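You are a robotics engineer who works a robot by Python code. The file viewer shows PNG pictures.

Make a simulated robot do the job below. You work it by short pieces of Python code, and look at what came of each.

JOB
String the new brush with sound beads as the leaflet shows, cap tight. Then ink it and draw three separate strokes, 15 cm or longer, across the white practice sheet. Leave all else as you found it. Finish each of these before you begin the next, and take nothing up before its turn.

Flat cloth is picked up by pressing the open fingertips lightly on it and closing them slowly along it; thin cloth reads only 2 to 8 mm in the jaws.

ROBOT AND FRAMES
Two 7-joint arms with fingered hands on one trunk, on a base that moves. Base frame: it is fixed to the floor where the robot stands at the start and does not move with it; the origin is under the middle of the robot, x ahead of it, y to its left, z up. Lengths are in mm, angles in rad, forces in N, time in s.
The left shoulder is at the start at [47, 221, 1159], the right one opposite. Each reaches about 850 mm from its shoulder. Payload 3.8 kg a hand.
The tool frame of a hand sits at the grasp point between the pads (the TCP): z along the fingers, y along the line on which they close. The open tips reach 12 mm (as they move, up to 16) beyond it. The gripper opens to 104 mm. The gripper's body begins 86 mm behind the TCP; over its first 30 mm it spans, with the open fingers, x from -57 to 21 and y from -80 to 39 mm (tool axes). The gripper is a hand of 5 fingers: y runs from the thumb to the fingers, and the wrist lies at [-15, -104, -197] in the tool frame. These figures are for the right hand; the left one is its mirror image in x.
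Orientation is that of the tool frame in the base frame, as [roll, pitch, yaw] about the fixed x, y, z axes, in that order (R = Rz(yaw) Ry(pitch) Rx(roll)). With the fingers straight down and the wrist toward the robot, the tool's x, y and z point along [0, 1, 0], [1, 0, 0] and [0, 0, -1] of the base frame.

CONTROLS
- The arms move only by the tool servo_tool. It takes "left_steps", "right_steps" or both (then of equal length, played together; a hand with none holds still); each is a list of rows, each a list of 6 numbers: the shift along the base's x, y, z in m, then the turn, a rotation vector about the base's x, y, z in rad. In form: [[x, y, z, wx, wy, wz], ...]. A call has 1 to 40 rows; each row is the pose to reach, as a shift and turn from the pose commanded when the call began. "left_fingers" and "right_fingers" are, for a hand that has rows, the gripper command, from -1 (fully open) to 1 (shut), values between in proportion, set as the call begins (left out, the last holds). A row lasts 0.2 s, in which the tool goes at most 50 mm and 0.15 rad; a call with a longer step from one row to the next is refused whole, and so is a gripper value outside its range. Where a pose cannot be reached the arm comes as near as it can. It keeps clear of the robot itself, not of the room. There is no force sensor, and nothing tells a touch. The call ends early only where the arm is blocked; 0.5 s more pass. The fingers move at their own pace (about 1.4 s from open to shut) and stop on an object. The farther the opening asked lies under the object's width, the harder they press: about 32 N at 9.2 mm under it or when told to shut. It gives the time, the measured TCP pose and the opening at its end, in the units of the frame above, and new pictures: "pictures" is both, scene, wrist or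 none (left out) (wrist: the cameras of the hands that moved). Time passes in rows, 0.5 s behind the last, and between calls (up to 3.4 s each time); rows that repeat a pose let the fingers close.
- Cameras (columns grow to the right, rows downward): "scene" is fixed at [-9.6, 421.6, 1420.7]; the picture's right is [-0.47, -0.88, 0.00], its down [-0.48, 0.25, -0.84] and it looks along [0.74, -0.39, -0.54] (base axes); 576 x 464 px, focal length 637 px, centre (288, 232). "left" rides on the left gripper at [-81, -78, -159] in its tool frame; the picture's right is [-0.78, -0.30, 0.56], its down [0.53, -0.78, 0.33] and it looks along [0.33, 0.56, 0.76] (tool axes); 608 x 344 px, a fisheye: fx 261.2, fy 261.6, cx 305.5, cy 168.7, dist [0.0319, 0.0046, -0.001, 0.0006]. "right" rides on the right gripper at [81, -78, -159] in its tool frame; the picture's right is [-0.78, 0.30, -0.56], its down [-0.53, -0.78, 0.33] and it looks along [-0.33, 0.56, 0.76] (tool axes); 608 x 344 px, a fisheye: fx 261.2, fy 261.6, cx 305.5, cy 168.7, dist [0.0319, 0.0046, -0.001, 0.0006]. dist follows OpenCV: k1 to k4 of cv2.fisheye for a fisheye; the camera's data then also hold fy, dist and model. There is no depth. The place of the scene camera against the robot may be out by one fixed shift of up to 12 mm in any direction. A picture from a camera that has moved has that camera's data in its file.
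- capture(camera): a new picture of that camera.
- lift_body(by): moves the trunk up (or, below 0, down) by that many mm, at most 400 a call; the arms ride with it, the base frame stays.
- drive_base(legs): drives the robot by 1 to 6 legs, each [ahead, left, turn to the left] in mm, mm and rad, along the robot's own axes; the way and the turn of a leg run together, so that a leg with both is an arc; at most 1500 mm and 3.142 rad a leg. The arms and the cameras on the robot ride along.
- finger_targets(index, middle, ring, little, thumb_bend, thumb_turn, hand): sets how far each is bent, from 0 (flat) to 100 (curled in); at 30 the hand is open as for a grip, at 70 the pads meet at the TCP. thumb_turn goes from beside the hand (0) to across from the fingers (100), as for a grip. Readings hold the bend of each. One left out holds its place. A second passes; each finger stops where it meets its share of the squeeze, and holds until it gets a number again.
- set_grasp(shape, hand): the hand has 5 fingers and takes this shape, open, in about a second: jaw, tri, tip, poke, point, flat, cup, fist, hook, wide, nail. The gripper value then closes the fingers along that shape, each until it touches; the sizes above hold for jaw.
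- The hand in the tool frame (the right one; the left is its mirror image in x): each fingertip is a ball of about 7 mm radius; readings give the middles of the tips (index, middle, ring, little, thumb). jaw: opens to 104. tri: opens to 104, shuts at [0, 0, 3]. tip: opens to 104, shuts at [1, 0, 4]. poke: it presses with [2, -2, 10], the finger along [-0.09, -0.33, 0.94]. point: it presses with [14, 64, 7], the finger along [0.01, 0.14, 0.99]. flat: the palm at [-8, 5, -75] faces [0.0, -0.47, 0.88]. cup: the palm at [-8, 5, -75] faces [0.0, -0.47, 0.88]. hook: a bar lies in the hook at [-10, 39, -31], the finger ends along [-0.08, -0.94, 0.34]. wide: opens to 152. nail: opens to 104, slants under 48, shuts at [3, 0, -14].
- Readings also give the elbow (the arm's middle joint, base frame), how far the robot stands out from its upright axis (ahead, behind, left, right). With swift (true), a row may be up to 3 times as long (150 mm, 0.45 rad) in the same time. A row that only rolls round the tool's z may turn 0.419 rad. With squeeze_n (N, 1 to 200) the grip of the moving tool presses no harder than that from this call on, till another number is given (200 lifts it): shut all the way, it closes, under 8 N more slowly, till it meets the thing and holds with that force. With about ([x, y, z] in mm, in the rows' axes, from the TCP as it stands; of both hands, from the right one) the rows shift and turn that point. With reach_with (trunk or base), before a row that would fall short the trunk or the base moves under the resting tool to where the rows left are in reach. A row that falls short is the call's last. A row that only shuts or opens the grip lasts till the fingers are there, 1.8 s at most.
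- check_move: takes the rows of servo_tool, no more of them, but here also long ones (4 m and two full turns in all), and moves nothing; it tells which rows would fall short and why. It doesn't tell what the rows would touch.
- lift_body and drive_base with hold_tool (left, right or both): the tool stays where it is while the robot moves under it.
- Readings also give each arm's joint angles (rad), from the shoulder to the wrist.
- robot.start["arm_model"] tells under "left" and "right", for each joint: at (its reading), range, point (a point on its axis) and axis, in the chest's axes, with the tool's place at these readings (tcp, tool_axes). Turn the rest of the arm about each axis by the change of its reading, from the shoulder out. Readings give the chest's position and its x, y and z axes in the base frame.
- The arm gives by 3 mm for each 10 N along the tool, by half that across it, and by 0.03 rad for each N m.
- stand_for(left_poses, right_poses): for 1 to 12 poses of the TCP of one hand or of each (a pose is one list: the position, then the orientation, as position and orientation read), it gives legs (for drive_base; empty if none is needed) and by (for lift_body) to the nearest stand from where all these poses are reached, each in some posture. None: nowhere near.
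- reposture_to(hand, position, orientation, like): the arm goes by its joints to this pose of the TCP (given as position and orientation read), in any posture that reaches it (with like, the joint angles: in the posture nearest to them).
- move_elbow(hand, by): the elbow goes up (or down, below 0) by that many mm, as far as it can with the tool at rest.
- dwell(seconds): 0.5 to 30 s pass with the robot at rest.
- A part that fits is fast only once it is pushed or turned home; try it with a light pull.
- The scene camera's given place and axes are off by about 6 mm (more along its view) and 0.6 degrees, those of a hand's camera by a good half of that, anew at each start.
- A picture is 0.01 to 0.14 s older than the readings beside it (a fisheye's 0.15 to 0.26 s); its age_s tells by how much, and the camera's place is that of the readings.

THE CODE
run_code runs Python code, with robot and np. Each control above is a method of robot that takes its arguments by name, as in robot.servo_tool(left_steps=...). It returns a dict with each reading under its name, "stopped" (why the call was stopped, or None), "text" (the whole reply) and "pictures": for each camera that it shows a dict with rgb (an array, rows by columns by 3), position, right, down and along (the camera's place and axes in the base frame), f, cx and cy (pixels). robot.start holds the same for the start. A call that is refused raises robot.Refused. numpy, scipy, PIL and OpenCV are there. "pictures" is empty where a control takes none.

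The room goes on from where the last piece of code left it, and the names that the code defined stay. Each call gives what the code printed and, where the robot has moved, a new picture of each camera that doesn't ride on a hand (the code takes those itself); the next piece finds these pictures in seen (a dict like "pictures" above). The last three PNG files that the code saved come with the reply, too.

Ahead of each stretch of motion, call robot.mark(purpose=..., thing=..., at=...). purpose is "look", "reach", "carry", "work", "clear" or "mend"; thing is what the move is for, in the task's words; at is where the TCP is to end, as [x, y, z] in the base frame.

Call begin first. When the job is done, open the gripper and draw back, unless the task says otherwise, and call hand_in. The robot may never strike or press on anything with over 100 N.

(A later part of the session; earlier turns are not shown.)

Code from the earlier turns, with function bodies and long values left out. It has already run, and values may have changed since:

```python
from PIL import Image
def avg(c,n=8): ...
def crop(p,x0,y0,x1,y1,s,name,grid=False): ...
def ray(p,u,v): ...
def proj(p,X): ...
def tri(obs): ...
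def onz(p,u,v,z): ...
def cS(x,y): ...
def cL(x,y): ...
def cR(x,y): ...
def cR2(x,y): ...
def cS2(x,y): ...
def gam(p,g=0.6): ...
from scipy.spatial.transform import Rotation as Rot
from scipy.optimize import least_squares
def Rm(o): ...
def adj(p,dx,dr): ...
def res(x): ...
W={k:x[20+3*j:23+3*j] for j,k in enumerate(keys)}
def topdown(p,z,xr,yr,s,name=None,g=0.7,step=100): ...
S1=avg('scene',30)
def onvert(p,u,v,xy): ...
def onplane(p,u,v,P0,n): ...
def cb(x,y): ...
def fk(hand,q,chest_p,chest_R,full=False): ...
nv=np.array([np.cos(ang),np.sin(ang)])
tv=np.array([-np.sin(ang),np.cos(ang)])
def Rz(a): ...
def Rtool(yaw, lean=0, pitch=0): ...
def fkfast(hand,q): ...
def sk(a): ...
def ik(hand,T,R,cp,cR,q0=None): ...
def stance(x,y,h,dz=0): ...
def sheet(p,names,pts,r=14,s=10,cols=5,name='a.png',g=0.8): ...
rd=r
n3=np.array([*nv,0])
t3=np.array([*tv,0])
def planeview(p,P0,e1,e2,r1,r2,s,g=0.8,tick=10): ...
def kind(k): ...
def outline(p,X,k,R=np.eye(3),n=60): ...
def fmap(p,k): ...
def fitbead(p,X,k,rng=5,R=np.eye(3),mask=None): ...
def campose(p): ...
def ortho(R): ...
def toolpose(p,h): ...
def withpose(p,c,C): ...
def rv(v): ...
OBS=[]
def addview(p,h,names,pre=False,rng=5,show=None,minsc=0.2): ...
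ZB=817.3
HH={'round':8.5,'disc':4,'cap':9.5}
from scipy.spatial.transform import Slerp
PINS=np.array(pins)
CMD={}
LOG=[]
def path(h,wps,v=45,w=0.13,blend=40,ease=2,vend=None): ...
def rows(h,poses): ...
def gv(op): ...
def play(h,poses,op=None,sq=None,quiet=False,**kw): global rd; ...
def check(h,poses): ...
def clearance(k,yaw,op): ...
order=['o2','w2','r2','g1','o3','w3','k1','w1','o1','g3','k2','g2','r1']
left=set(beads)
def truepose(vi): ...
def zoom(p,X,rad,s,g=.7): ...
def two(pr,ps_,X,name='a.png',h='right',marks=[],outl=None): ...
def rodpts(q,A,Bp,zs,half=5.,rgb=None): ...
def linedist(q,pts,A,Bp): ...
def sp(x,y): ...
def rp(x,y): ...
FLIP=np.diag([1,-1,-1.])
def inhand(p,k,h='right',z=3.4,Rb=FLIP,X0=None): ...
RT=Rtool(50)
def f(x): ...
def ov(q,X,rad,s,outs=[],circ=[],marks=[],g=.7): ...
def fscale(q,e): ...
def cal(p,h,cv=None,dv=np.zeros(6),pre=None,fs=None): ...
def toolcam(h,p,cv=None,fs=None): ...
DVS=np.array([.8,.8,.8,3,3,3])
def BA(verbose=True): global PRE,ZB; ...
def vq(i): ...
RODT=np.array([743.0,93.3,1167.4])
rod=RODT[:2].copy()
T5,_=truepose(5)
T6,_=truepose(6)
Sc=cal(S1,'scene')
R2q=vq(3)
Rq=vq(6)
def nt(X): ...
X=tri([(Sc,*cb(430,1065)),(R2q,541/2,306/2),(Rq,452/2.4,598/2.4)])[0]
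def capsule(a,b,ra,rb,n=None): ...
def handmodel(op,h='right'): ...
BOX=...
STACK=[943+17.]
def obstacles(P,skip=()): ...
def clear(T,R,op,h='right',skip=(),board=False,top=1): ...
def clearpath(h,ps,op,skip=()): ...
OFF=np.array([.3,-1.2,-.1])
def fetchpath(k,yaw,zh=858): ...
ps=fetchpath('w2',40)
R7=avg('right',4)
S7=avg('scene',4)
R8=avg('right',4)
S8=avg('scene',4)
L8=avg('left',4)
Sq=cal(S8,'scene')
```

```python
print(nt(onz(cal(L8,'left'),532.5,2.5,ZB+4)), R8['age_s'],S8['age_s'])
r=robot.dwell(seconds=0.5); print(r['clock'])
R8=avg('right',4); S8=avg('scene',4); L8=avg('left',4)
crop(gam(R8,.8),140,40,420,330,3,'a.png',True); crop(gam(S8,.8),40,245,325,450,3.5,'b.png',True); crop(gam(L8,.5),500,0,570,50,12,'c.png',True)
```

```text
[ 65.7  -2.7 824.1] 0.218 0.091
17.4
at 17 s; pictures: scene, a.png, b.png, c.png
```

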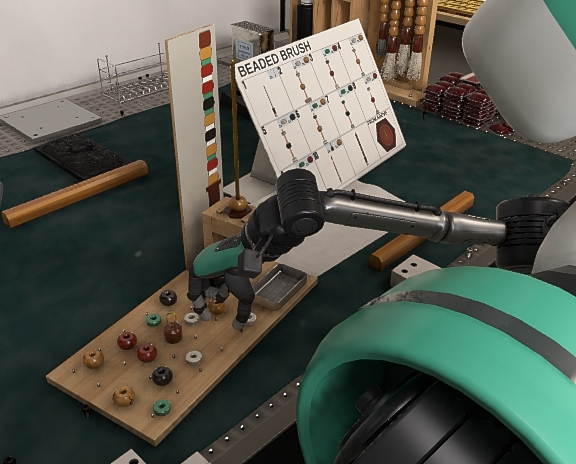

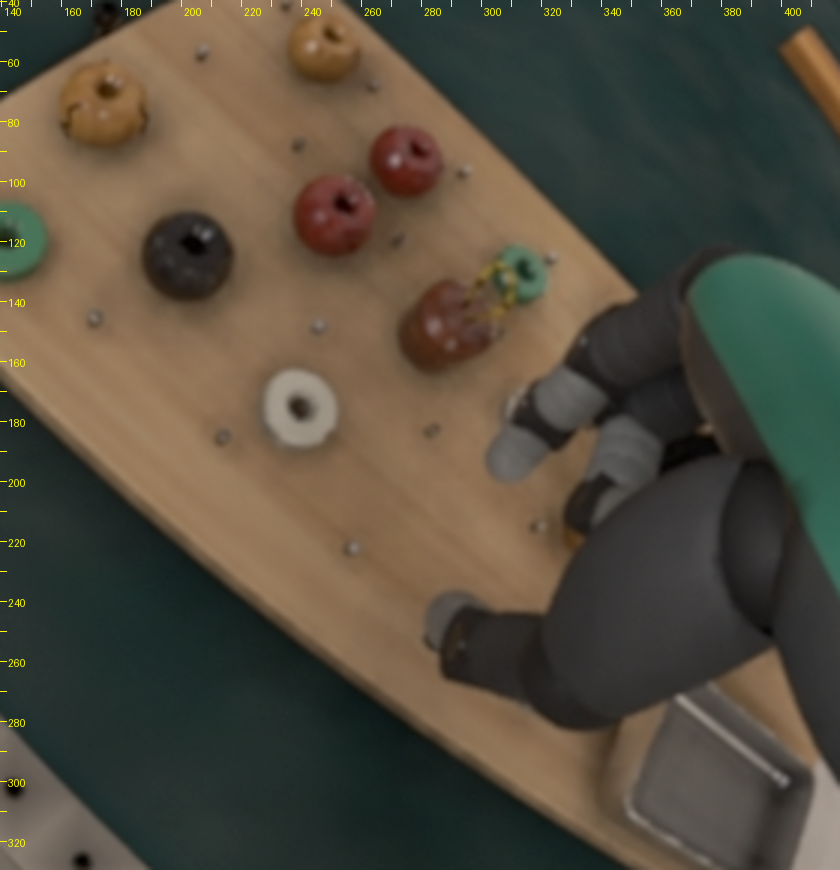

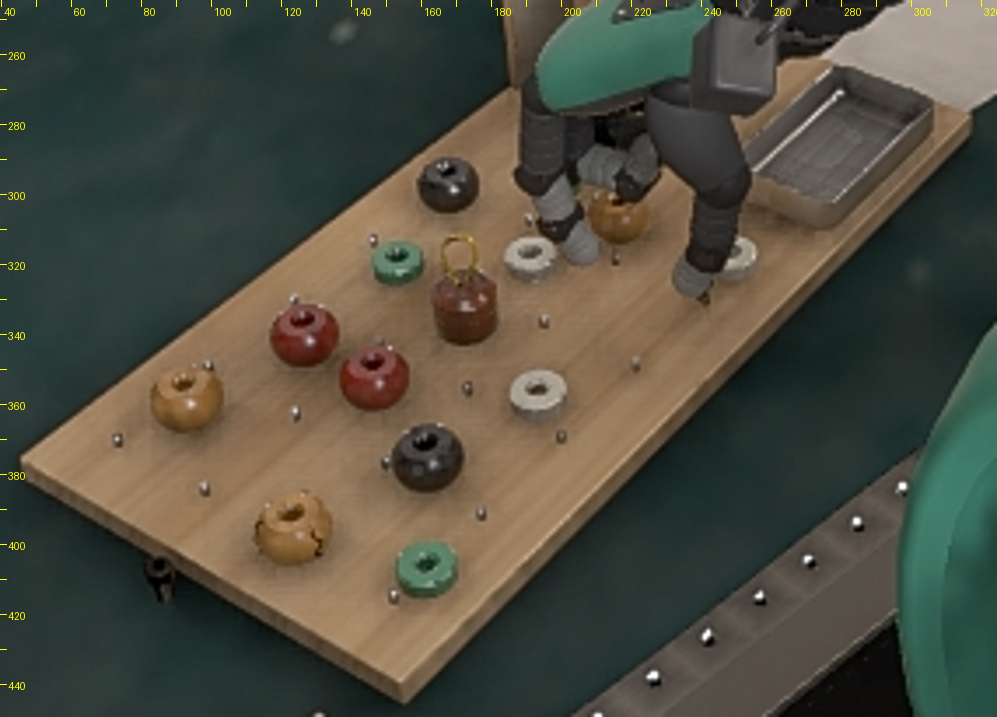

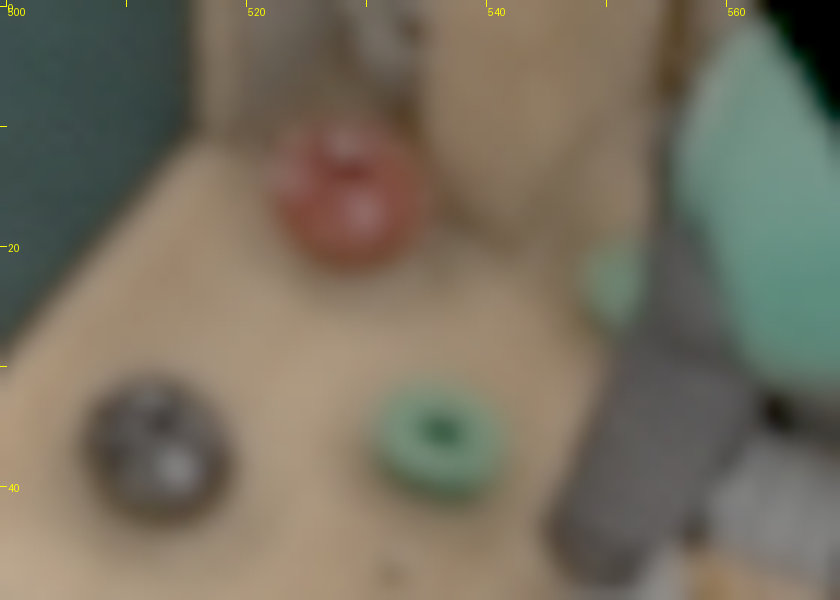

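```python
def pnp(p,h,names,rng=4,minsc=.3):
    q=cal(p,h); U=[]; X=[]; used=[]
    for k in names:
        o,_=outline(q,W[k],k)
        if o[:,0].min()<3 or o[:,1].min()<3 or o[:,0].max()>604 or o[:,1].max()>340 or np.linalg.norm(o-[305,169],axis=1).max()>296: continue
        uv,s=fitbead(q,W[k],k,rng)
        if s>minsc: U.append(uv); X.append(W[k]); used.append(k)
    U=np.array(U); X=np.array(X)
    s=least_squares(lambda d:np.r_[d/DVS,((proj(cal(p,h,None,d),X)-U)/.3).ravel()],np.zeros(6),loss='cauchy',f_scale=2)
    q=cal(p,h,None,s.x); T,R=toolpose(p,h); e=np.linalg.norm(proj(q,X)-U,axis=1)
    return q,T+s.x[:3],rv(s.x[3:])@R,{k:round(float(a),1) for k,a in zip(used,e)}
def locate(q,k,X0,rng=6):
    X=np.array(X0,float)
    for it in range(2):
        uv,s=fitbead(q,X,k,rng if it==0 else 1); X=onz(q,*uv,ZB+HH[kind(k)])
    return X,s
Sq=cal(S8,'scene'); Xs,s1=locate(Sq,'w2',onz(Sq,193.5,357,ZB+4),3)
q,T,R,e=pnp(R8,'right',['oX','o1','k1','r1','r2','g1']); Xh,s2=locate(q,'w2',Xs); print(Xs,s1,Xh,s2,e,'true-cmd',T-CMD['right'][0])
W['w2']=Xh; off=T-CMD['right'][0]
print(' '.join(f'{y}:%.0f/%.0f'%clearance('w2',y,33) for y in range(0,111,10)))
```

```text
[600.74 227.15 824.1 ] 0.5365136407019028 [601.33 227.48 824.1 ] 0.5042766281832832 {'oX': 0.2, 'o1': 0.2, 'k1': 0.2, 'r1': 0.2, 'r2': 0.3, 'g1': 0.2} true-cmd [-0.09  0.8  -2.05]
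0:3/-1 10:2/0 20:3/2 30:6/4 40:9/2 50:13/1 60:12/2 70:14/5 80:10/8 90:7/10 100:4/10 110:3/12
at 17 s; pictures: none, as the robot has not moved
```

```python
R=Rtool(66); G=np.r_[W['w2'][:2]-[.1,-.2],829.7]
ps=path('right',[(G+[0,0,28],R),(G,R)],v=25,blend=16,ease=1)
print(clearpath('right',ps,33))
robot.mark(purpose='reach',thing='first white disc',at=[*map(float,G)])
play('right',ps)
Ra=avg('right',3); Sa=avg('scene',3)
q,T,R_,e=pnp(Ra,'right',['oX','o1','k1','r1','r2','g1']); print(e,'true-cmd',T-CMD['right'][0]); X,s=locate(q,'w2',W['w2'],3); print(X,s,R_.T@(X-T))
two(Ra,Sa,W['w2'],outl=(X,'w2'))
```

```text
[(18.3, 'cap', 'index'), (11.1, 'cap', 'index'), (10.6, 'cap', 'index'), (14.5, 'cap', 'index'), (9.0, 'w2', 'thumb'), (5.2, 'cap', 'curl')]
t=19.0 rows=6 pos=[603.9 226.7 829.2] err=[ 2.67 -0.98 -0.5 ] rot=[-0.34  5.62  2.29] open=33.5 tips=[-0.3, 22.8, 3.9],[0.5, -24.6, 2.4] stopped=None
{'oX': 0.4, 'o1': 0.3, 'k1': 0.1, 'g1': 0.1} true-cmd [ 0.31  0.28 -0.4 ]
[601.02 228.11 824.1 ] 0.4503581220789165 [ 0.52 -0.06  5.21]
at 19 s; pictures: scene, a.png
```

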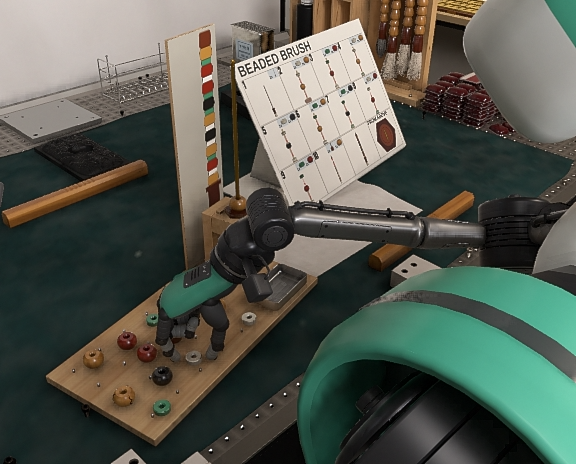

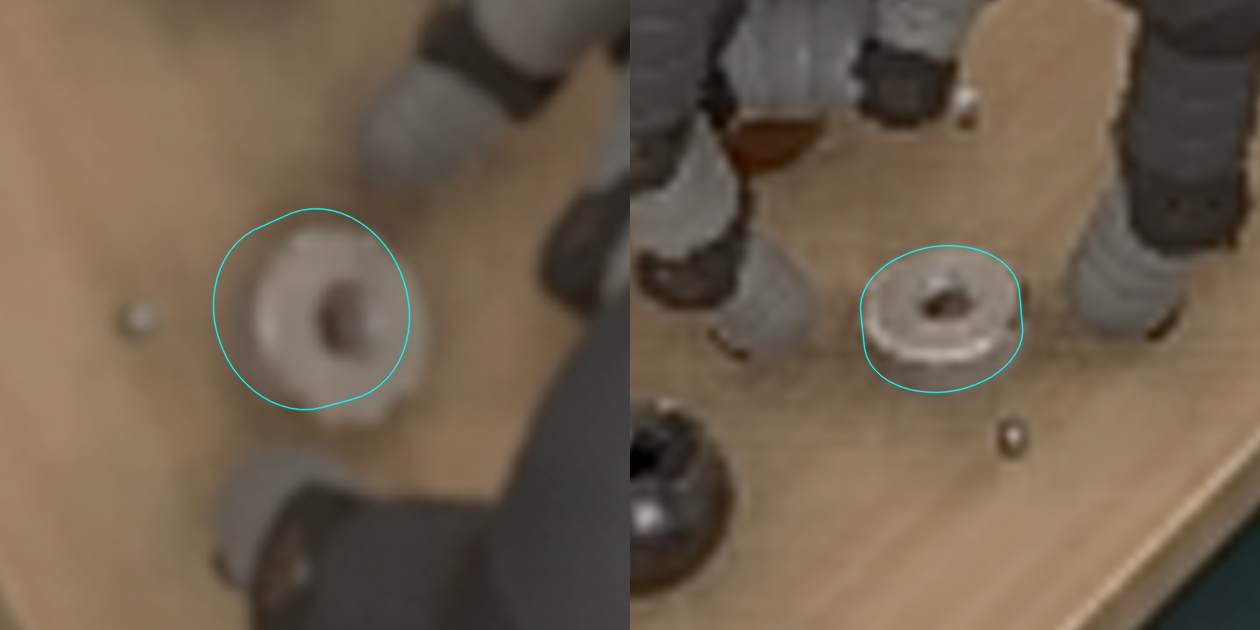

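```python
r=play('right',[tuple(CMD['right'])],op=0,sq=8)
Ra=avg('right',3); b,s=inhand(Ra,'w2',z=6); print(b,s)
OFFR=np.array([-.46,.38,-.79])
def carrypath(b,k,gap=10):
    H=RODT+[0,0,gap+HH[kind(k)]]-RT@b-OFFR; T0,R0_=CMD['right']
    return path('right',[(T0+[0,0,70],R0_),(np.r_[H[:2]+[-85,72],1203],RT),(np.r_[H[:2],1203],RT),(H,RT)],blend=[40,55,14])
if 14<r['right_opening']<23:
    left.discard('w2'); ps=carrypath(b,'w2'); print(clearpath('right',ps,20))
    robot.mark(purpose='carry',thing='first white disc onto the rod',at=[743.,93.,1160.])
    play('right',ps)
    Rb=avg('right',4); Sb=avg('scene',4)
    two(Rb,Sb,RODT+[0,0,10],marks=[RODT])
```

```text
t=20.7 rows=1 pos=[604.6 228.  830.1] err=[3.37 0.32 0.4 ] rot=[-0.34  5.62  0.29] open=13.8 tips=[0.3, 14.1, 5.0],[-0.7, -17.2, 3.1] stopped=None
[ 0.66 -1.6   6.  ] 0.30979666084400825
at 21 s; pictures: scene
```

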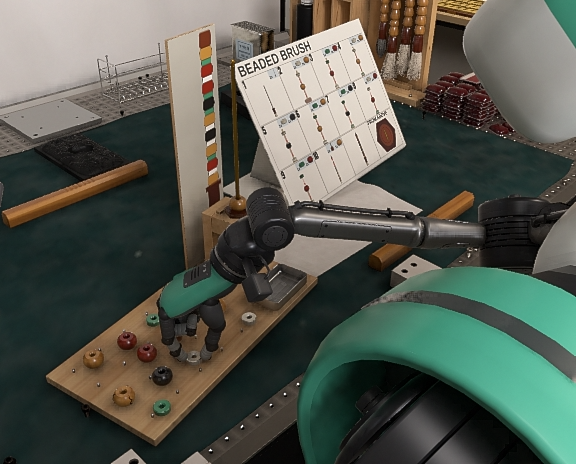

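```python
Ra=avg('right',4); Sa=avg('scene',4)
q=toolcam('right',Ra); Sq=cal(Sa,'scene')
tp=[(np.array(rd['right_fingertips'][i]),7) for i in(0,4)]
Image.fromarray(np.hstack([ov(q,b,35,10,[(b,'w2',FLIP)],tp),ov(Sq,W['w2'],25,14,[(W['w2'],'w2')])])).save('a.png'); print(rd['right_bend'])
```

```text
[63.0, 97.0, 98.0, 100.0, 63.0, 100.0]
at 21 s; pictures: a.png
```

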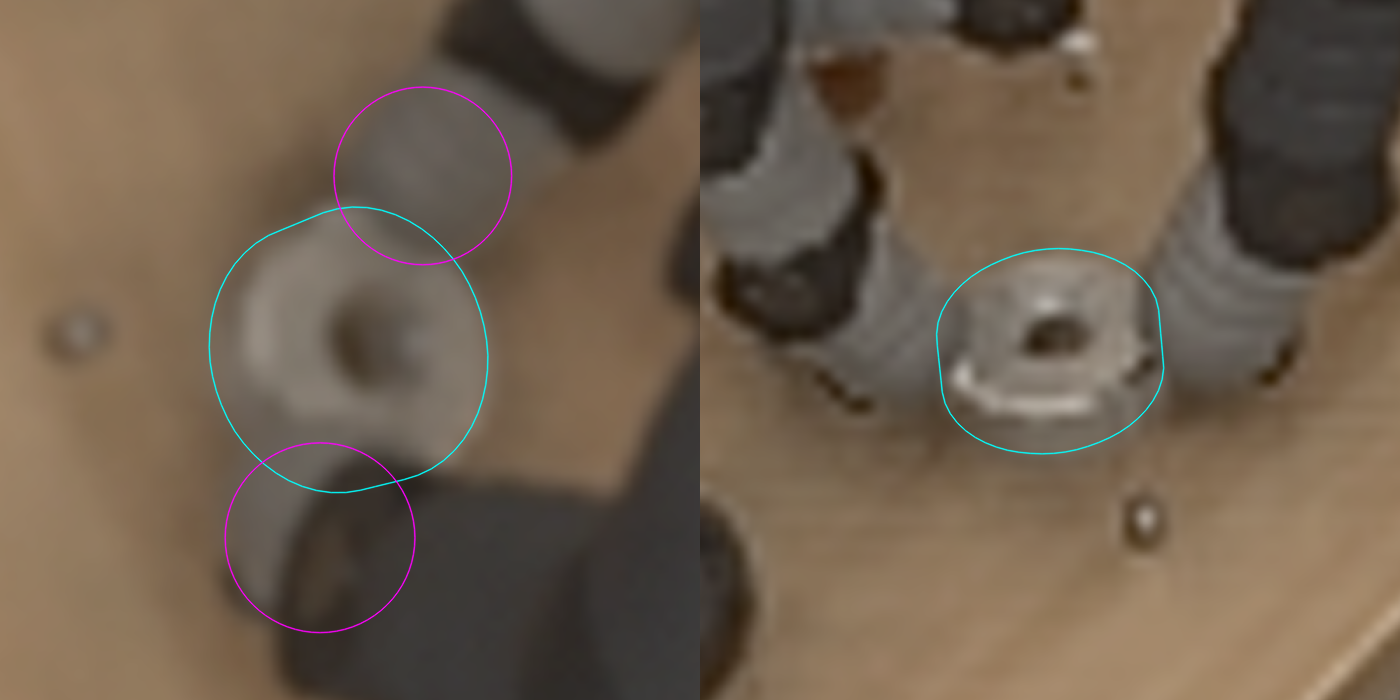

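```python
left.discard('w2'); ps=carrypath(b,'w2'); print(clearpath('right',ps,20))
robot.mark(purpose='carry',thing='first white disc onto the rod',at=[743.,93.,1160.])
play('right',ps)
Rb=avg('right',4); Sb=avg('scene',4)
def atrod(Rb,Sb,k,b0,name='a.png'):
    q,T,R,e=pnp(Rb,'right',[j for j in left if j not in('o4','g4','w4')]); Sq=cal(Sb,'scene')
    X=T+R@b0
    for it in range(2):
        u1,s1=fitbead(q,X,k,3 if it==0 else 1); u2,s2=fitbead(Sq,X,k,3 if it==0 else 1); X,er=tri([(q,*u1),(Sq,*u2)])
    print('true-cmd',T-CMD['right'][0],'pnp max',max(e.values()),'bead',X,'-rod',X-RODT,'in tool',R.T@(X-T),er,round(s1,2),round(s2,2))
    mk=[RODT-[0,0,z] for z in range(-28,70,7)]
    Image.fromarray(np.hstack([ov(q,RODT+[0,0,8],36,9,[(X,k)],[],mk),ov(Sq,RODT+[0,0,8],27,12,[(X,k)],[],mk)])).save(name)
    return X,q,Sq
X,q,Sq=atrod(Rb,Sb,'w2',b)
```

```text
[(7.9, 'cap', 'curl'), (23.8, 'cap', 'curl'), (36.1, 'cap', 'index'), (64.9, 'cap', 'index'), (90.0, 'rod', 'wrist'), (95.4, 'rod', 'wrist'), (89.4, 'rod', 'palm'), (79.1, 'rod', 'curl'), (77.6, 'rod', 'curl'), (74.0, 'rod', 'thumb'), (38.8, 'rod', 'thumb'), (26.0, 'rod', 'thumb'), (14.1, 'rod', 'thumb')]
t=23.9 rows=13 pos=[ 748.4   93.7 1187. ] err=[ 3.41 -0.02 -1.19] rot=[3.02 2.69 3.54] open=0.0 tips=[2.2, 3.6, 3.9],[-1.0, -6.6, 2.8] stopped=None
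true-cmd [ 1.24  0.12 -3.13] pnp max 0.8 bead [ 746.52   94.07 1183.38] -rod [ 3.52  0.77 15.98] in tool [-0.09  0.35  1.68] [array([ 0.3, -0.9]), array([0.5, 0.2])] 0.23 0.22
at 24 s; pictures: scene, a.png
```

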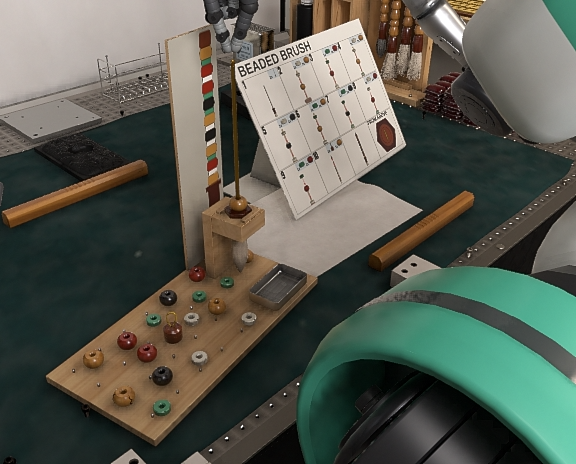

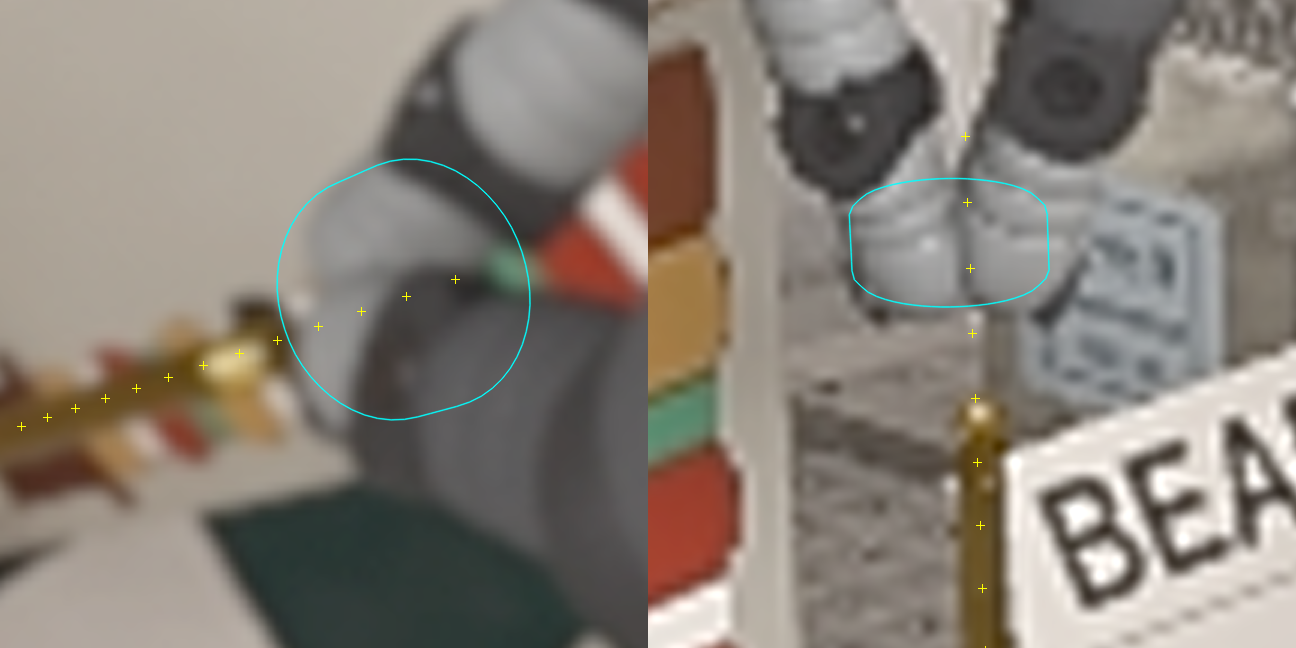

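```python
left.add('w2'); Xs,s1=locate(Sq,'w2',onz(Sq,199,358,ZB+4),3); Xh,s2=locate(q,'w2',Xs,3); print(Xs,s1,Xh,s2); W['w2']=Xs
cl={y:clearance('w2',y,33) for y in range(0,111,10)}; print(' '.join(f'{y}:%.0f/%.0f'%c for y,c in cl.items()))
robot.mark(purpose='mend',thing='first white disc, slipped from the pinch',at=[*map(float,Xs[:2]),825.])
r=robot.set_grasp(shape='nail',hand='right'); print(r['right_fingertips'],r['right_position'],r['right_opening'])
```

```text
[596.85 220.56 824.1 ] 0.5496650712264746 [596.59 221.65 824.1 ] 0.5425319649474895
0:9/2 10:8/4 20:7/6 30:9/9 40:12/8 50:16/7 60:19/8 70:16/10 80:12/7 90:9/5 100:8/4 110:8/5
[[-0.2, 52.2, 3.8], [-9.2, -3.8, -46.7], [-25.5, -6.9, -56.6], [-35.9, -7.6, -63.5], [0.5, -55.6, 3.6]] [748.2, 94.0, 1186.8] 94.6
at 25 s; pictures: scene
```

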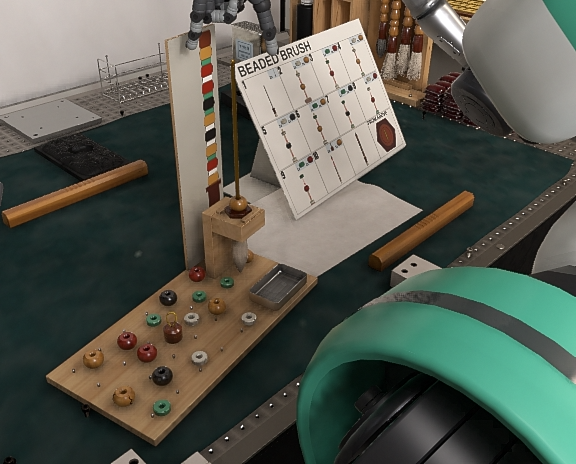

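```python
W['w2']=(Xs+Xh)/2
R=Rtool(52); Hv=np.r_[W['w2'][:2]-[.3,0],850]; T0,R0_=CMD['right']
ps=path('right',[(T0+R0_@np.array([125,0,0.]),R0_),(Hv+[0,0,70],R),(Hv,R)],blend=[55,45])
print(clearpath('right',ps,50))
r=play('right',ps,op=31); print(r['right_fingertips'],r['right_bend'])
Ra=avg('right',4); Sa=avg('scene',4)
q,T,R_,e=pnp(Ra,'right',['oX','o1','k1','r1','r2','g1']); print(e,'true-cmd',T-CMD['right'][0]); X,s=locate(q,'w2',W['w2'],3); print(X,s,R_.T@(X-T))
Sq=cal(Sa,'scene'); tp=[(T+R_@np.array(rd['right_fingertips'][i]),7) for i in(0,4)]
Image.fromarray(np.hstack([ov(q,T,55,6,[(X,'w2')],tp),ov(Sq,T,41.25,8,[(X,'w2')],tp)])).save('a.png')
```

```text
[(25.3, 'rod', 'thumb'), (30.2, 'rod', 'thumb'), (51.4, 'rod', 'thumb'), (71.5, 'rod', 'curl'), (82.0, 'rod', 'curl'), (88.3, 'rod', 'curl'), (95.1, 'rod', 'palm'), (105.1, 'rod', 'palm'), (101.5, 'cap', 'index'), (65.7, 'cap', 'index'), (34.6, 'cap', 'index'), (22.5, 'cap', 'index'), (19.8, 'cap', 'index')]
t=30.1 rows=13 pos=[595.6 217.8 848.1] err=[-0.82 -3.31 -1.9 ] rot=[ 0.02 -2.56 -6.37] open=29.7 tips=[2.0, 23.1, -13.3],[1.4, -23.1, -15.5] stopped=None
[[2.0, 23.1, -13.3], [-9.2, -3.8, -46.7], [-25.2, -7.2, -55.3], [-35.8, -8.0, -62.3], [1.4, -23.1, -15.5]] [70.0, 93.0, 95.0, 96.0, 50.0, 100.0]
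{'oX': 0.0, 'o1': 0.1, 'k1': 0.1, 'r1': 0.2, 'r2': 0.2, 'g1': 0.1} true-cmd [-2.65 -2.48 -1.67]
[597.1  220.97 824.1 ] 0.4915058486250046 [-1.22  3.94 24.22]
at 30 s; pictures: scene, a.png
```

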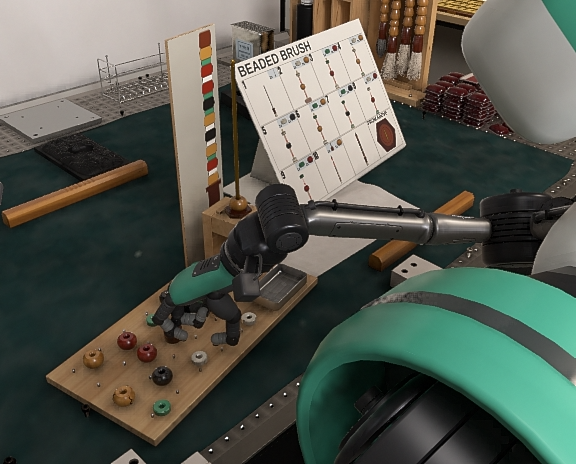

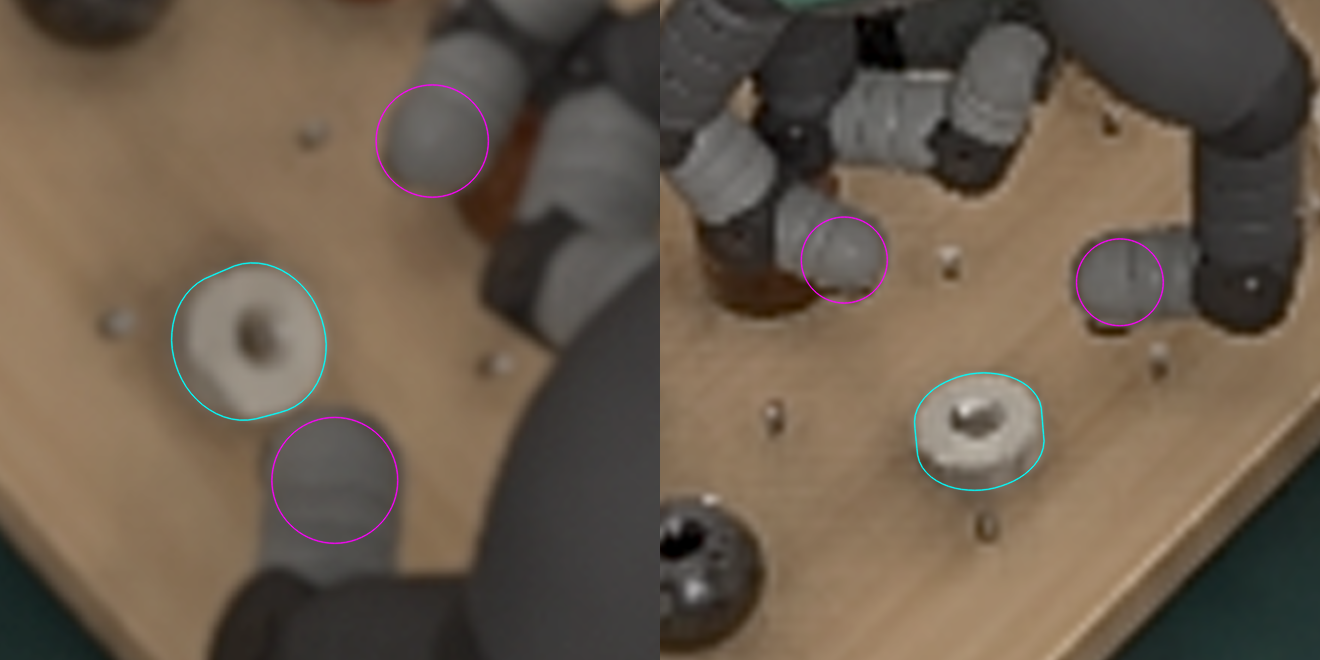

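```python
c=proj(Sq,T)
for k,(a,b_) in {'iDIP':(742,238),'iPIP':(685,120),'tIP':(1248,285),'tMCP':(1258,85),'itip':(845,258),'ttip':(1118,282)}.items():
    X_=onplane(Sq,c[0]+(a-990)/8,c[1]+(b_-330)/8,T+R_[:,0]*(5 if k=='iPIP' else 2),R_[:,0]); print(k,R_.T@(X_-T))
SHAPE={'right':'nail','left':'jaw'}
_hm=handmodel
def handmodel(op,h='right'):
    A,nm=_hm(op,h)
    if SHAPE[h]!='nail': return A,nm
    keep=~np.isin(nm,['index','thumb']); o=op/2
    I=capsule((2,o+7,-14),(3,o+22,-19),7.2,8.5)+capsule((3,o+22,-19),(6,o*.8+27,-42),8.5,9.5)+capsule((6,o*.8+27,-42),(9,30,-78),9.5,12)
    Th=capsule((1.5,-o-7,-14.8),(1.5,-o-28,-19),7.2,9)+capsule((1.5,-o-28,-19),(1,-o*.8-32,-53),9,11)+capsule((1,-o*.8-32,-53),(2,-36,-74),12,18)+capsule((2,-36,-74),(5,-28,-95),18,16)
    E=np.array(I+Th,float)
    if h=='left': E[:,0]*=-1
    return np.vstack([A[keep],E]),np.r_[nm[keep],['index']*len(I),['thumb']*len(Th)]
def pinclear(T,R,op,h='right'):
    A,nm=handmodel(op,h); P=A[:,:3]@R.T+T
    return round(float((np.linalg.norm(P[:,None]-(PINS*[1,1,0]+[0,0,ZB+3])[None],axis=2)-A[:,3:4]-1.8).min()),1)
Sc=cal(S1,'scene')
PINS=np.array([onz(Sc,*cS(*q_)[1:],ZB+2.5) for q_ in [(293,700),(422,592),(543,492),(757,313),(552,662),(669,555),(779,459),(880,370),(563,852),(688,734),(802,623),(910,520),(1008,427),(298,523),(420,432),(534,344)]]+[onz(Sc,161.5/2.2,815/2.2,ZB+2.5),np.r_[rod+7*nv+156*tv,ZB+2.5]])
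def scan(k,shape,yaws=range(0,121,10),op=None):
    old=SHAPE['right']; SHAPE['right']=shape; op=op or (31 if kind(k)=='disc' else 37); out=[]
    for y in yaws:
        R=Rtool(y); G=np.r_[W[k][:2],ZB+7]-R@(np.array([1.7,0,-14.4]) if shape=='nail' else np.array([0,0,3.4]))+[0,0,0 if shape=='nail' else 1]
        c=min(clear(G,R,o,skip=(k,)) for o in(op,op-12)); out.append(f'{y}:{c[0]:.0f}{c[1]}/{min(pinclear(G,R,o) for o in(op,op-12)):.0f}')
    SHAPE['right']=old; print(k,' '.join(out))
scan('w2','nail',range(20,80,5))
sv=set(left)
for k in order[1:]:
    scan(k,'nail' if kind(k)=='disc' else 'tip'); left.discard(k)
left.update(sv)
```

```text
iDIP [  2.   40.2 -15.2]
iPIP [  5.    46.09 -41.79]
tIP [  2.  -44.7 -18.9]
tMCP [  2.   -48.01 -60.85]
itip [  2.    22.88 -13.68]
ttip [  2.   -23.06 -16.  ]
w2 20:-0cap/4 25:1cap/6 30:3cap/5 35:6cap/2 40:8cap/0 45:7cap/-1 50:5cap/-2 55:3cap/-2 60:0cap/-1 65:-3cap/1 70:-5cap/4 75:-6cap/4
w2 0:1cap/-1 10:-1cap/2 20:-0cap/4 30:3cap/5 40:8cap/0 50:5cap/-2 60:0cap/-1 70:-5cap/4 80:-5cap/2 90:-2cap/-2 100:-2k1/-3 110:-1k1/1 120:3k1/4
r2 0:-3r1/2 10:-7r1/5 20:-10r1/8 30:-10r1/11 40:-7r1/7 50:-2r1/4 60:2r1/2 70:7r1/2 80:7cap/-1 90:2cap/-1 100:-2cap/1 110:-5cap/4 120:-6cap/8
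g1 0:-1k1/9 10:5k1/12 20:1oX/13 30:-5oX/11 40:-8oX/9 50:-7oX/7 60:-4oX/5 70:2oX/2 80:7oX/-0 90:6oX/-2 100:6oX/-4 110:8oX/-5 120:9k1/-4
o3 0:-8block/2 10:-6block/5 20:-4g3/8 30:-2g3/10 40:2g3/6 50:1block/4 60:-0block/4 70:-4block/7 80:-9block/10 90:-11block/13 100:-11block/10 110:-18rod/6 120:-33rod/3
w3 0:9tin/11 10:9tin/14 20:9tin/17 30:4block/15 40:2block/9 50:3block/5 60:6block/3 70:3tin/5 80:-4tin/10 90:-11tin/8 100:-13tin/4 110:-13tin/1 120:-13tin/-2
k1 0:30cap/2 10:28cap/-1 20:24cap/-2 30:23cap/-0 40:24cap/-2 50:21oX/-3 60:15oX/-3 70:10oX/-1 80:6oX/2 90:2oX/4 100:1oX/7 110:3oX/10 120:6oX/12
w1 0:1k2/1 10:-1k2/5 20:-1k2/9 30:3k2/11 40:7g2/6 50:2g2/1 60:-1g2/-3 70:-0g2/-2 80:-9rod/-2 90:-27rod/-3 100:-19rod/1 110:-17rod/5 120:-19cap/9
o1 0:27r1/4 10:27r1/8 20:28r1/11 30:29r1/13 40:26r1/10 50:21r1/7 60:16r1/6 70:12r1/5 80:7r1/1 90:4r1/-3 100:2r1/-4 110:2r1/-1 120:4r1/3
g3 0:-8block/6 10:-13post/7 20:-11post/12 30:-7post/18 40:-13block/22 50:-20block/19 60:-26block/17 70:-29block/14 80:-30block/11 90:-32rod/8 100:-32rod/4 110:-30block/1 120:-33strip/-2
k2 0:17g2/16 10:20strip/12 20:19strip/8 30:21strip/6 40:20rod/5 50:-1rod/6 60:-22rod/9 70:-24rod/13 80:-17rod/12 90:-19rod/8 100:-24strip/6 110:-32strip/5 120:-33strip/7
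g2 0:-11cap/-3 10:-18cap/-5 20:-20cap/-4 30:-13cap/-4 40:-5cap/-3 50:2cap/-0 60:8cap/3 70:11rod/7 80:11rod/3 90:9strip/1 100:-12strip/2 110:-20strip/7 120:-10strip/13
r1 0:18cap/-3 10:22cap/0 20:28cap/4 30:23cap/8 40:18cap/4 50:13cap/0 60:10cap/-3 70:8cap/-3 80:7cap/-0 90:9cap/4 100:12cap/8 110:16cap/11 120:21cap/14
at 30 s; pictures: none, as the robot has not moved
```

```python
off=T-CMD['right'][0]; W['w2']=X
R=Rtool(32); NT=np.array([1.7,0,-14.4]); G=np.r_[X[:2],ZB+6.2]-R@NT-off
ps=path('right',[(G+[0,0,22],R),(G,R)],v=16,w=.13,blend=12,ease=1)
print(G,clearpath('right',ps,31,skip=('w2',)))
r=play('right',ps); print(r['right_bend'])
def look(k,names,name='a.png',h='right',rad=45):
    global Ra,Sa
    Ra=avg(h,3); Sa=avg('scene',3)
    q,T,R_,e=pnp(Ra,h,names); X,s=locate(q,k,W[k],3); Sq=cal(Sa,'scene')
    tp=[(T+R_@np.array(rd[h+'_fingertips'][i]),7) for i in(0,4)]
    print(e,'true-cmd',T-CMD[h][0],'bead',X,round(s,2),'in tool',R_.T@(X-T),'tip heights',[round(t[0][2]-ZB,1) for t in tp])
    Image.fromarray(np.hstack([ov(q,X,rad,324/rad,[(X,k)],tp),ov(Sq,X,rad*.75,432/rad,[(X,k)],tp)])).save(name)
    return X,T,R_
X,T,R_=look('w2',['oX','o1','k1','r1','r2','g1'])
```

```text
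[600.65 222.   813.57] [(21.2, 'cap', 'index'), (14.5, 'cap', 'index'), (8.4, 'cap', 'index'), (2.7, 'cap', 'index'), (1.6, 'cap', 'index')]
t=31.5 rows=5 pos=[601.8 221.2 811.6] err=[ 1.15 -0.8  -1.97] rot=[0.32 3.26 1.7 ] open=29.7 tips=[2.0, 23.1, -13.3],[1.4, -23.1, -15.5] stopped=None
[70.0, 93.0, 95.0, 96.0, 50.0, 100.0]
{'oX': 0.2, 'o1': 0.0, 'k1': 0.2, 'r1': 0.1, 'r2': 0.2, 'g1': 0.1} true-cmd [-1.17  0.27 -0.31] bead [596.74 220.79 824.1 ] 0.38 in tool [  0.26  -3.16 -10.83] tip heights [np.float64(6.4), np.float64(8.8)]
at 32 s; pictures: scene, a.png
```

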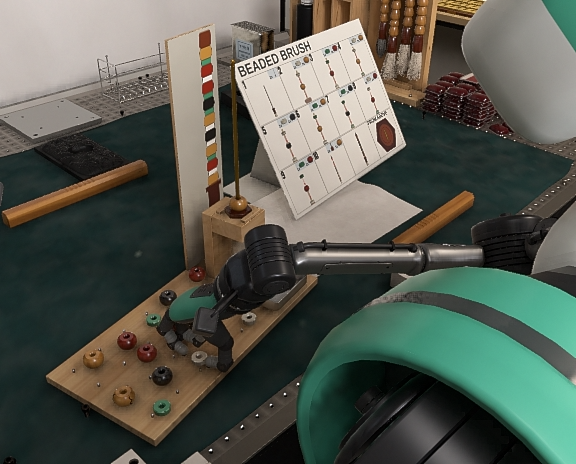

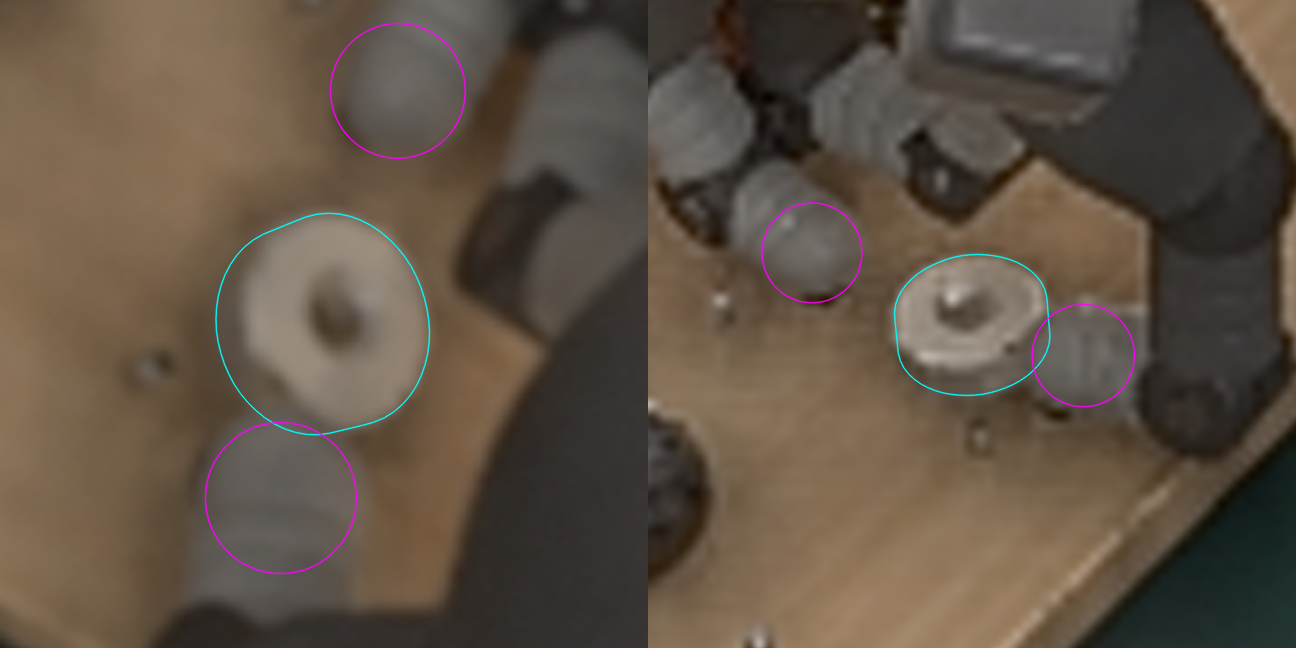

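```python
G=CMD['right'][0]+[-1.6,-2.4,-2.5]; R=CMD['right'][1]
play('right',[(G+[0,0,2],R),(G,R)])
r=play('right',[(G,R)],op=0,sq=5); print(r['right_bend'])
X,T,R_=look('w2',['oX','o1','k1','r1','r2','g1'],rad=36)
```

```text
t=32.2 rows=2 pos=[600.7 219.8 809.4] err=[ 1.65  0.2  -1.67] rot=[2.23 2.09 1.7 ] open=29.8 tips=[1.5, 21.3, -14.2],[1.4, -23.1, -15.5] stopped=None
t=33.2 rows=1 pos=[600.6 220.1 809.1] err=[ 1.55  0.5  -1.97] rot=[1.17 3.79 1.7 ] open=19.0 tips=[2.7, 15.0, -14.9],[3.0, -19.1, -15.1] stopped=None
[73.0, 93.0, 95.0, 96.0, 50.0, 100.0]
{'oX': 0.3, 'o1': 0.2, 'k1': 0.1, 'r1': 0.1, 'r2': 0.2, 'g1': 0.1} true-cmd [-0.86  0.06 -1.05] bead [595.25 220.22 824.1 ] 0.33 in tool [  2.12  -2.25 -14.06] tip heights [np.float64(4.8), np.float64(5.1)]
at 33 s; pictures: scene, a.png
```

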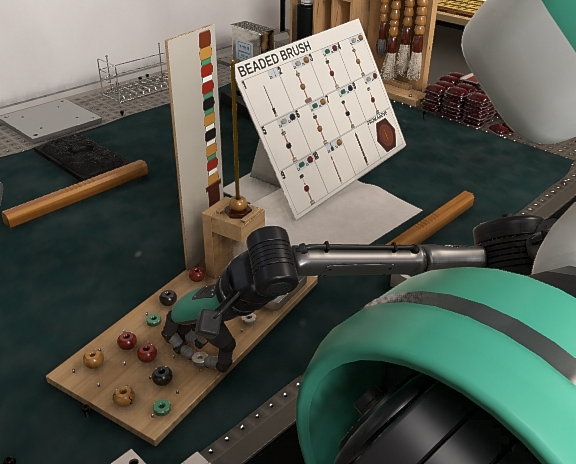

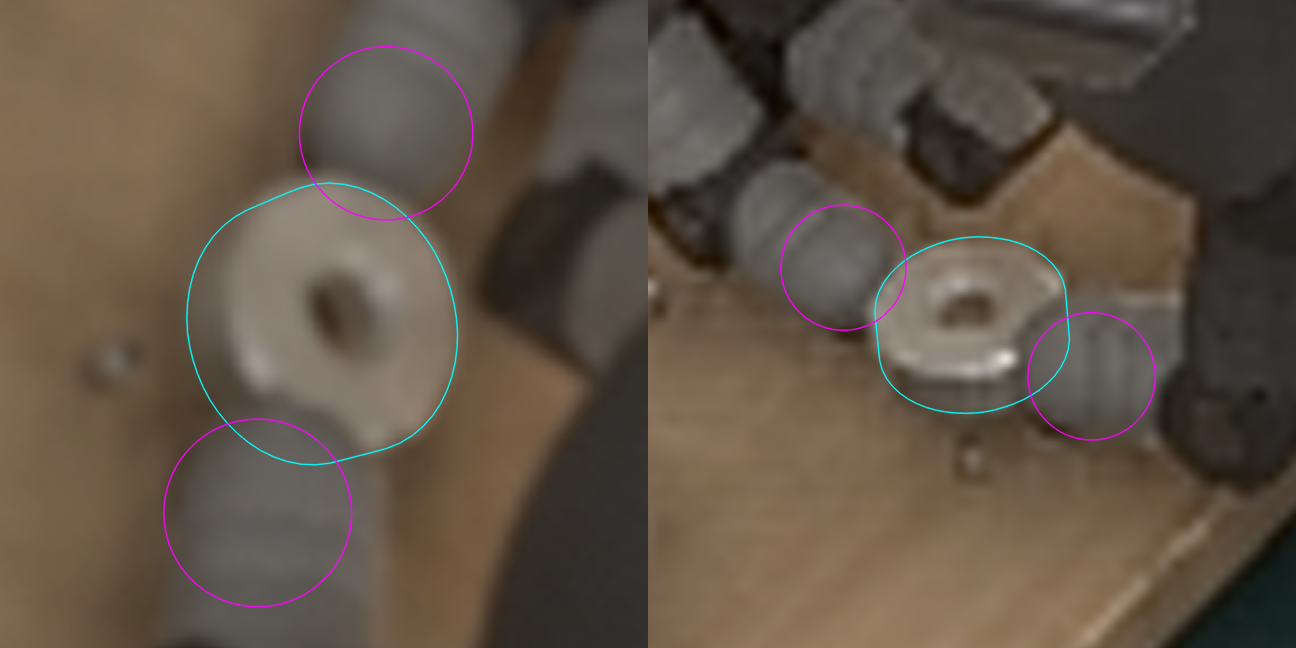

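```python
robot.mark(purpose='carry',thing='first white disc onto the rod',at=[743.,93.,1145.])
T0,R=CMD['right']
r=play('right',[(T0+[0,0,z],R) for z in(6,14,22,32)])
Ra=avg('right',3); Sa=avg('scene',3)
q,T,R_,e=pnp(Ra,'right',['oX','o1','k1','r1','r2','g1']); Sq=cal(Sa,'scene')
b,s=inhand(Ra,'w2',z=-13,X0=[2,-2,-13]); print(b,s,T-CMD['right'][0]); X=T+R_@b
Image.fromarray(np.hstack([ov(q,X,36,9,[(X,'w2')]),ov(Sq,X,27,12,[(X,'w2')])])).save('a.png')
```

```text
t=34.4 rows=4 pos=[601.6 218.6 843.1] err=[ 2.55 -1.    0.03] rot=[2.86 4.85 1.7 ] open=15.6 tips=[2.7, 15.0, -14.9],[3.8, -17.4, -15.1] stopped=None
[  2.34  -1.6  -13.  ] 0.33349003986466974 [-0.1  -0.63 -3.85]
at 34 s; pictures: scene, a.png
```

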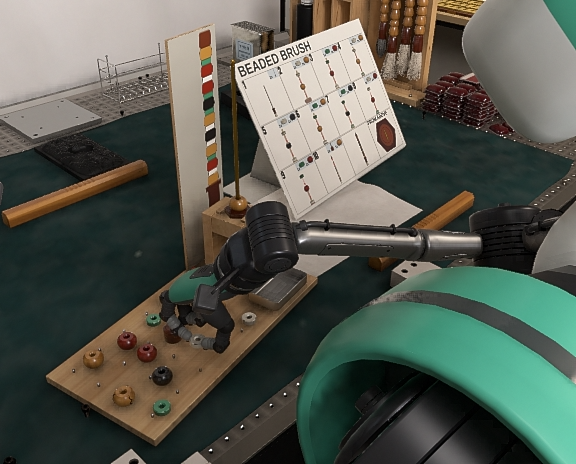

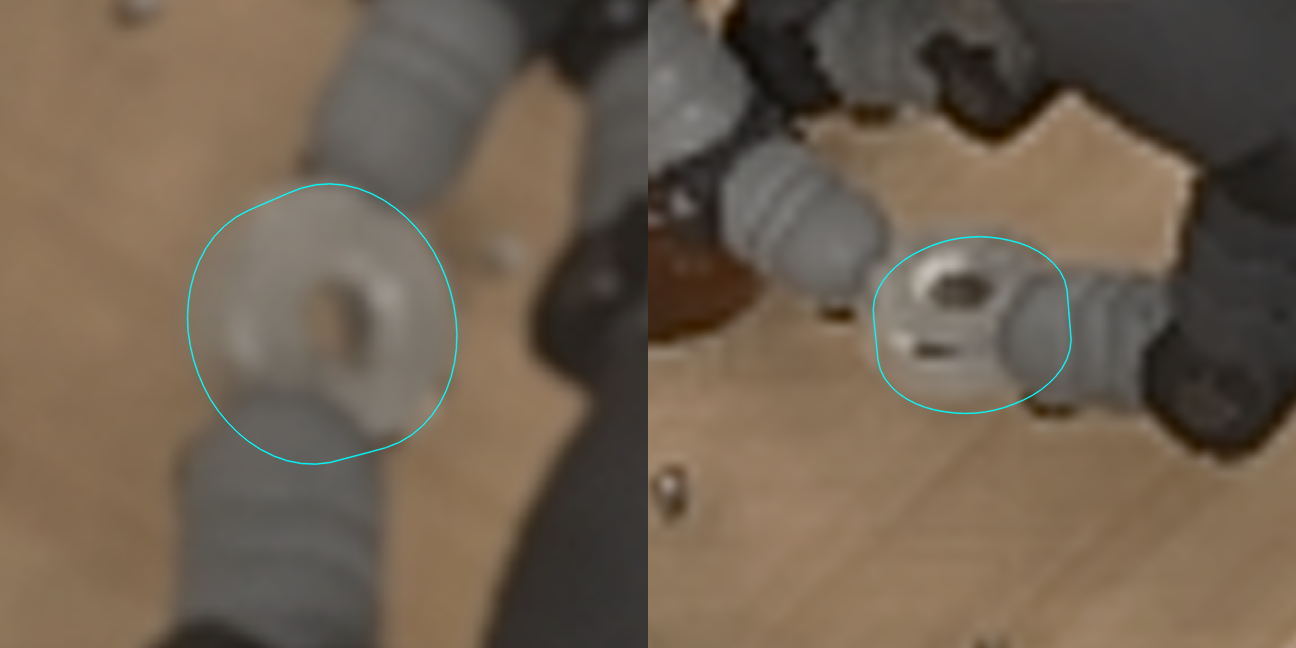

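```python
def carrypath(b,k,gap=9,up=70,Rt=None):
    Rt=RT if Rt is None else Rt
    H=RODT+[0,0,gap+HH[kind(k)]]-Rt@b-OFFR; T0,R0_=CMD['right']; zt=H[2]+14
    ps=path('right',[(T0+[0,0,up],R0_),(np.r_[H[:2]+[-85,72],zt],Rt),(np.r_[H[:2],zt],Rt),(H,Rt)],blend=[40,55,14])
    return ps+[ps[-1]]
OFFR=np.array([1.,0.3,-1.])
left.discard('w2'); ps=carrypath(b,'w2',up=45); print(clearpath('right',ps,18))
play('right',ps)
Rb=avg('right',4); Sb=avg('scene',4)
X,q,Sq=atrod(Rb,Sb,'w2',b)
Image.fromarray(np.hstack([ov(q,RODT+[0,0,10],24,13.5),ov(Sq,RODT+[0,0,10],18,18)])).save('b.png')
```

```text
[(14.6, 'cap', 'index'), (23.4, 'cap', 'index'), (47.2, 'cap', 'index'), (83.7, 'cap', 'index'), (96.6, 'rod', 'palm'), (86.8, 'rod', 'palm'), (77.4, 'rod', 'palm'), (72.2, 'rod', 'curl'), (67.4, 'rod', 'curl'), (58.9, 'rod', 'curl'), (36.1, 'rod', 'thumb'), (23.8, 'rod', 'index'), (12.7, 'rod', 'thumb'), (12.7, 'rod', 'thumb')]
t=37.6 rows=14 pos=[ 746.3   94.6 1169.1] err=[1.48 1.88 0.7 ] rot=[ 0.84  1.91 -4.46] open=15.5 tips=[2.7, 15.0, -14.9],[3.8, -17.4, -15.1] stopped=None
true-cmd [-0.54  2.24 -1.3 ] pnp max 0.7 bead [ 746.44   99.98 1178.06] -rod [ 3.44  6.68 10.66] in tool [  1.64   5.24 -10.95] [array([ 0.4, -1.1]), array([0.6, 0.3])] 0.11 0.15
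at 38 s; pictures: scene, a.png, b.png
```

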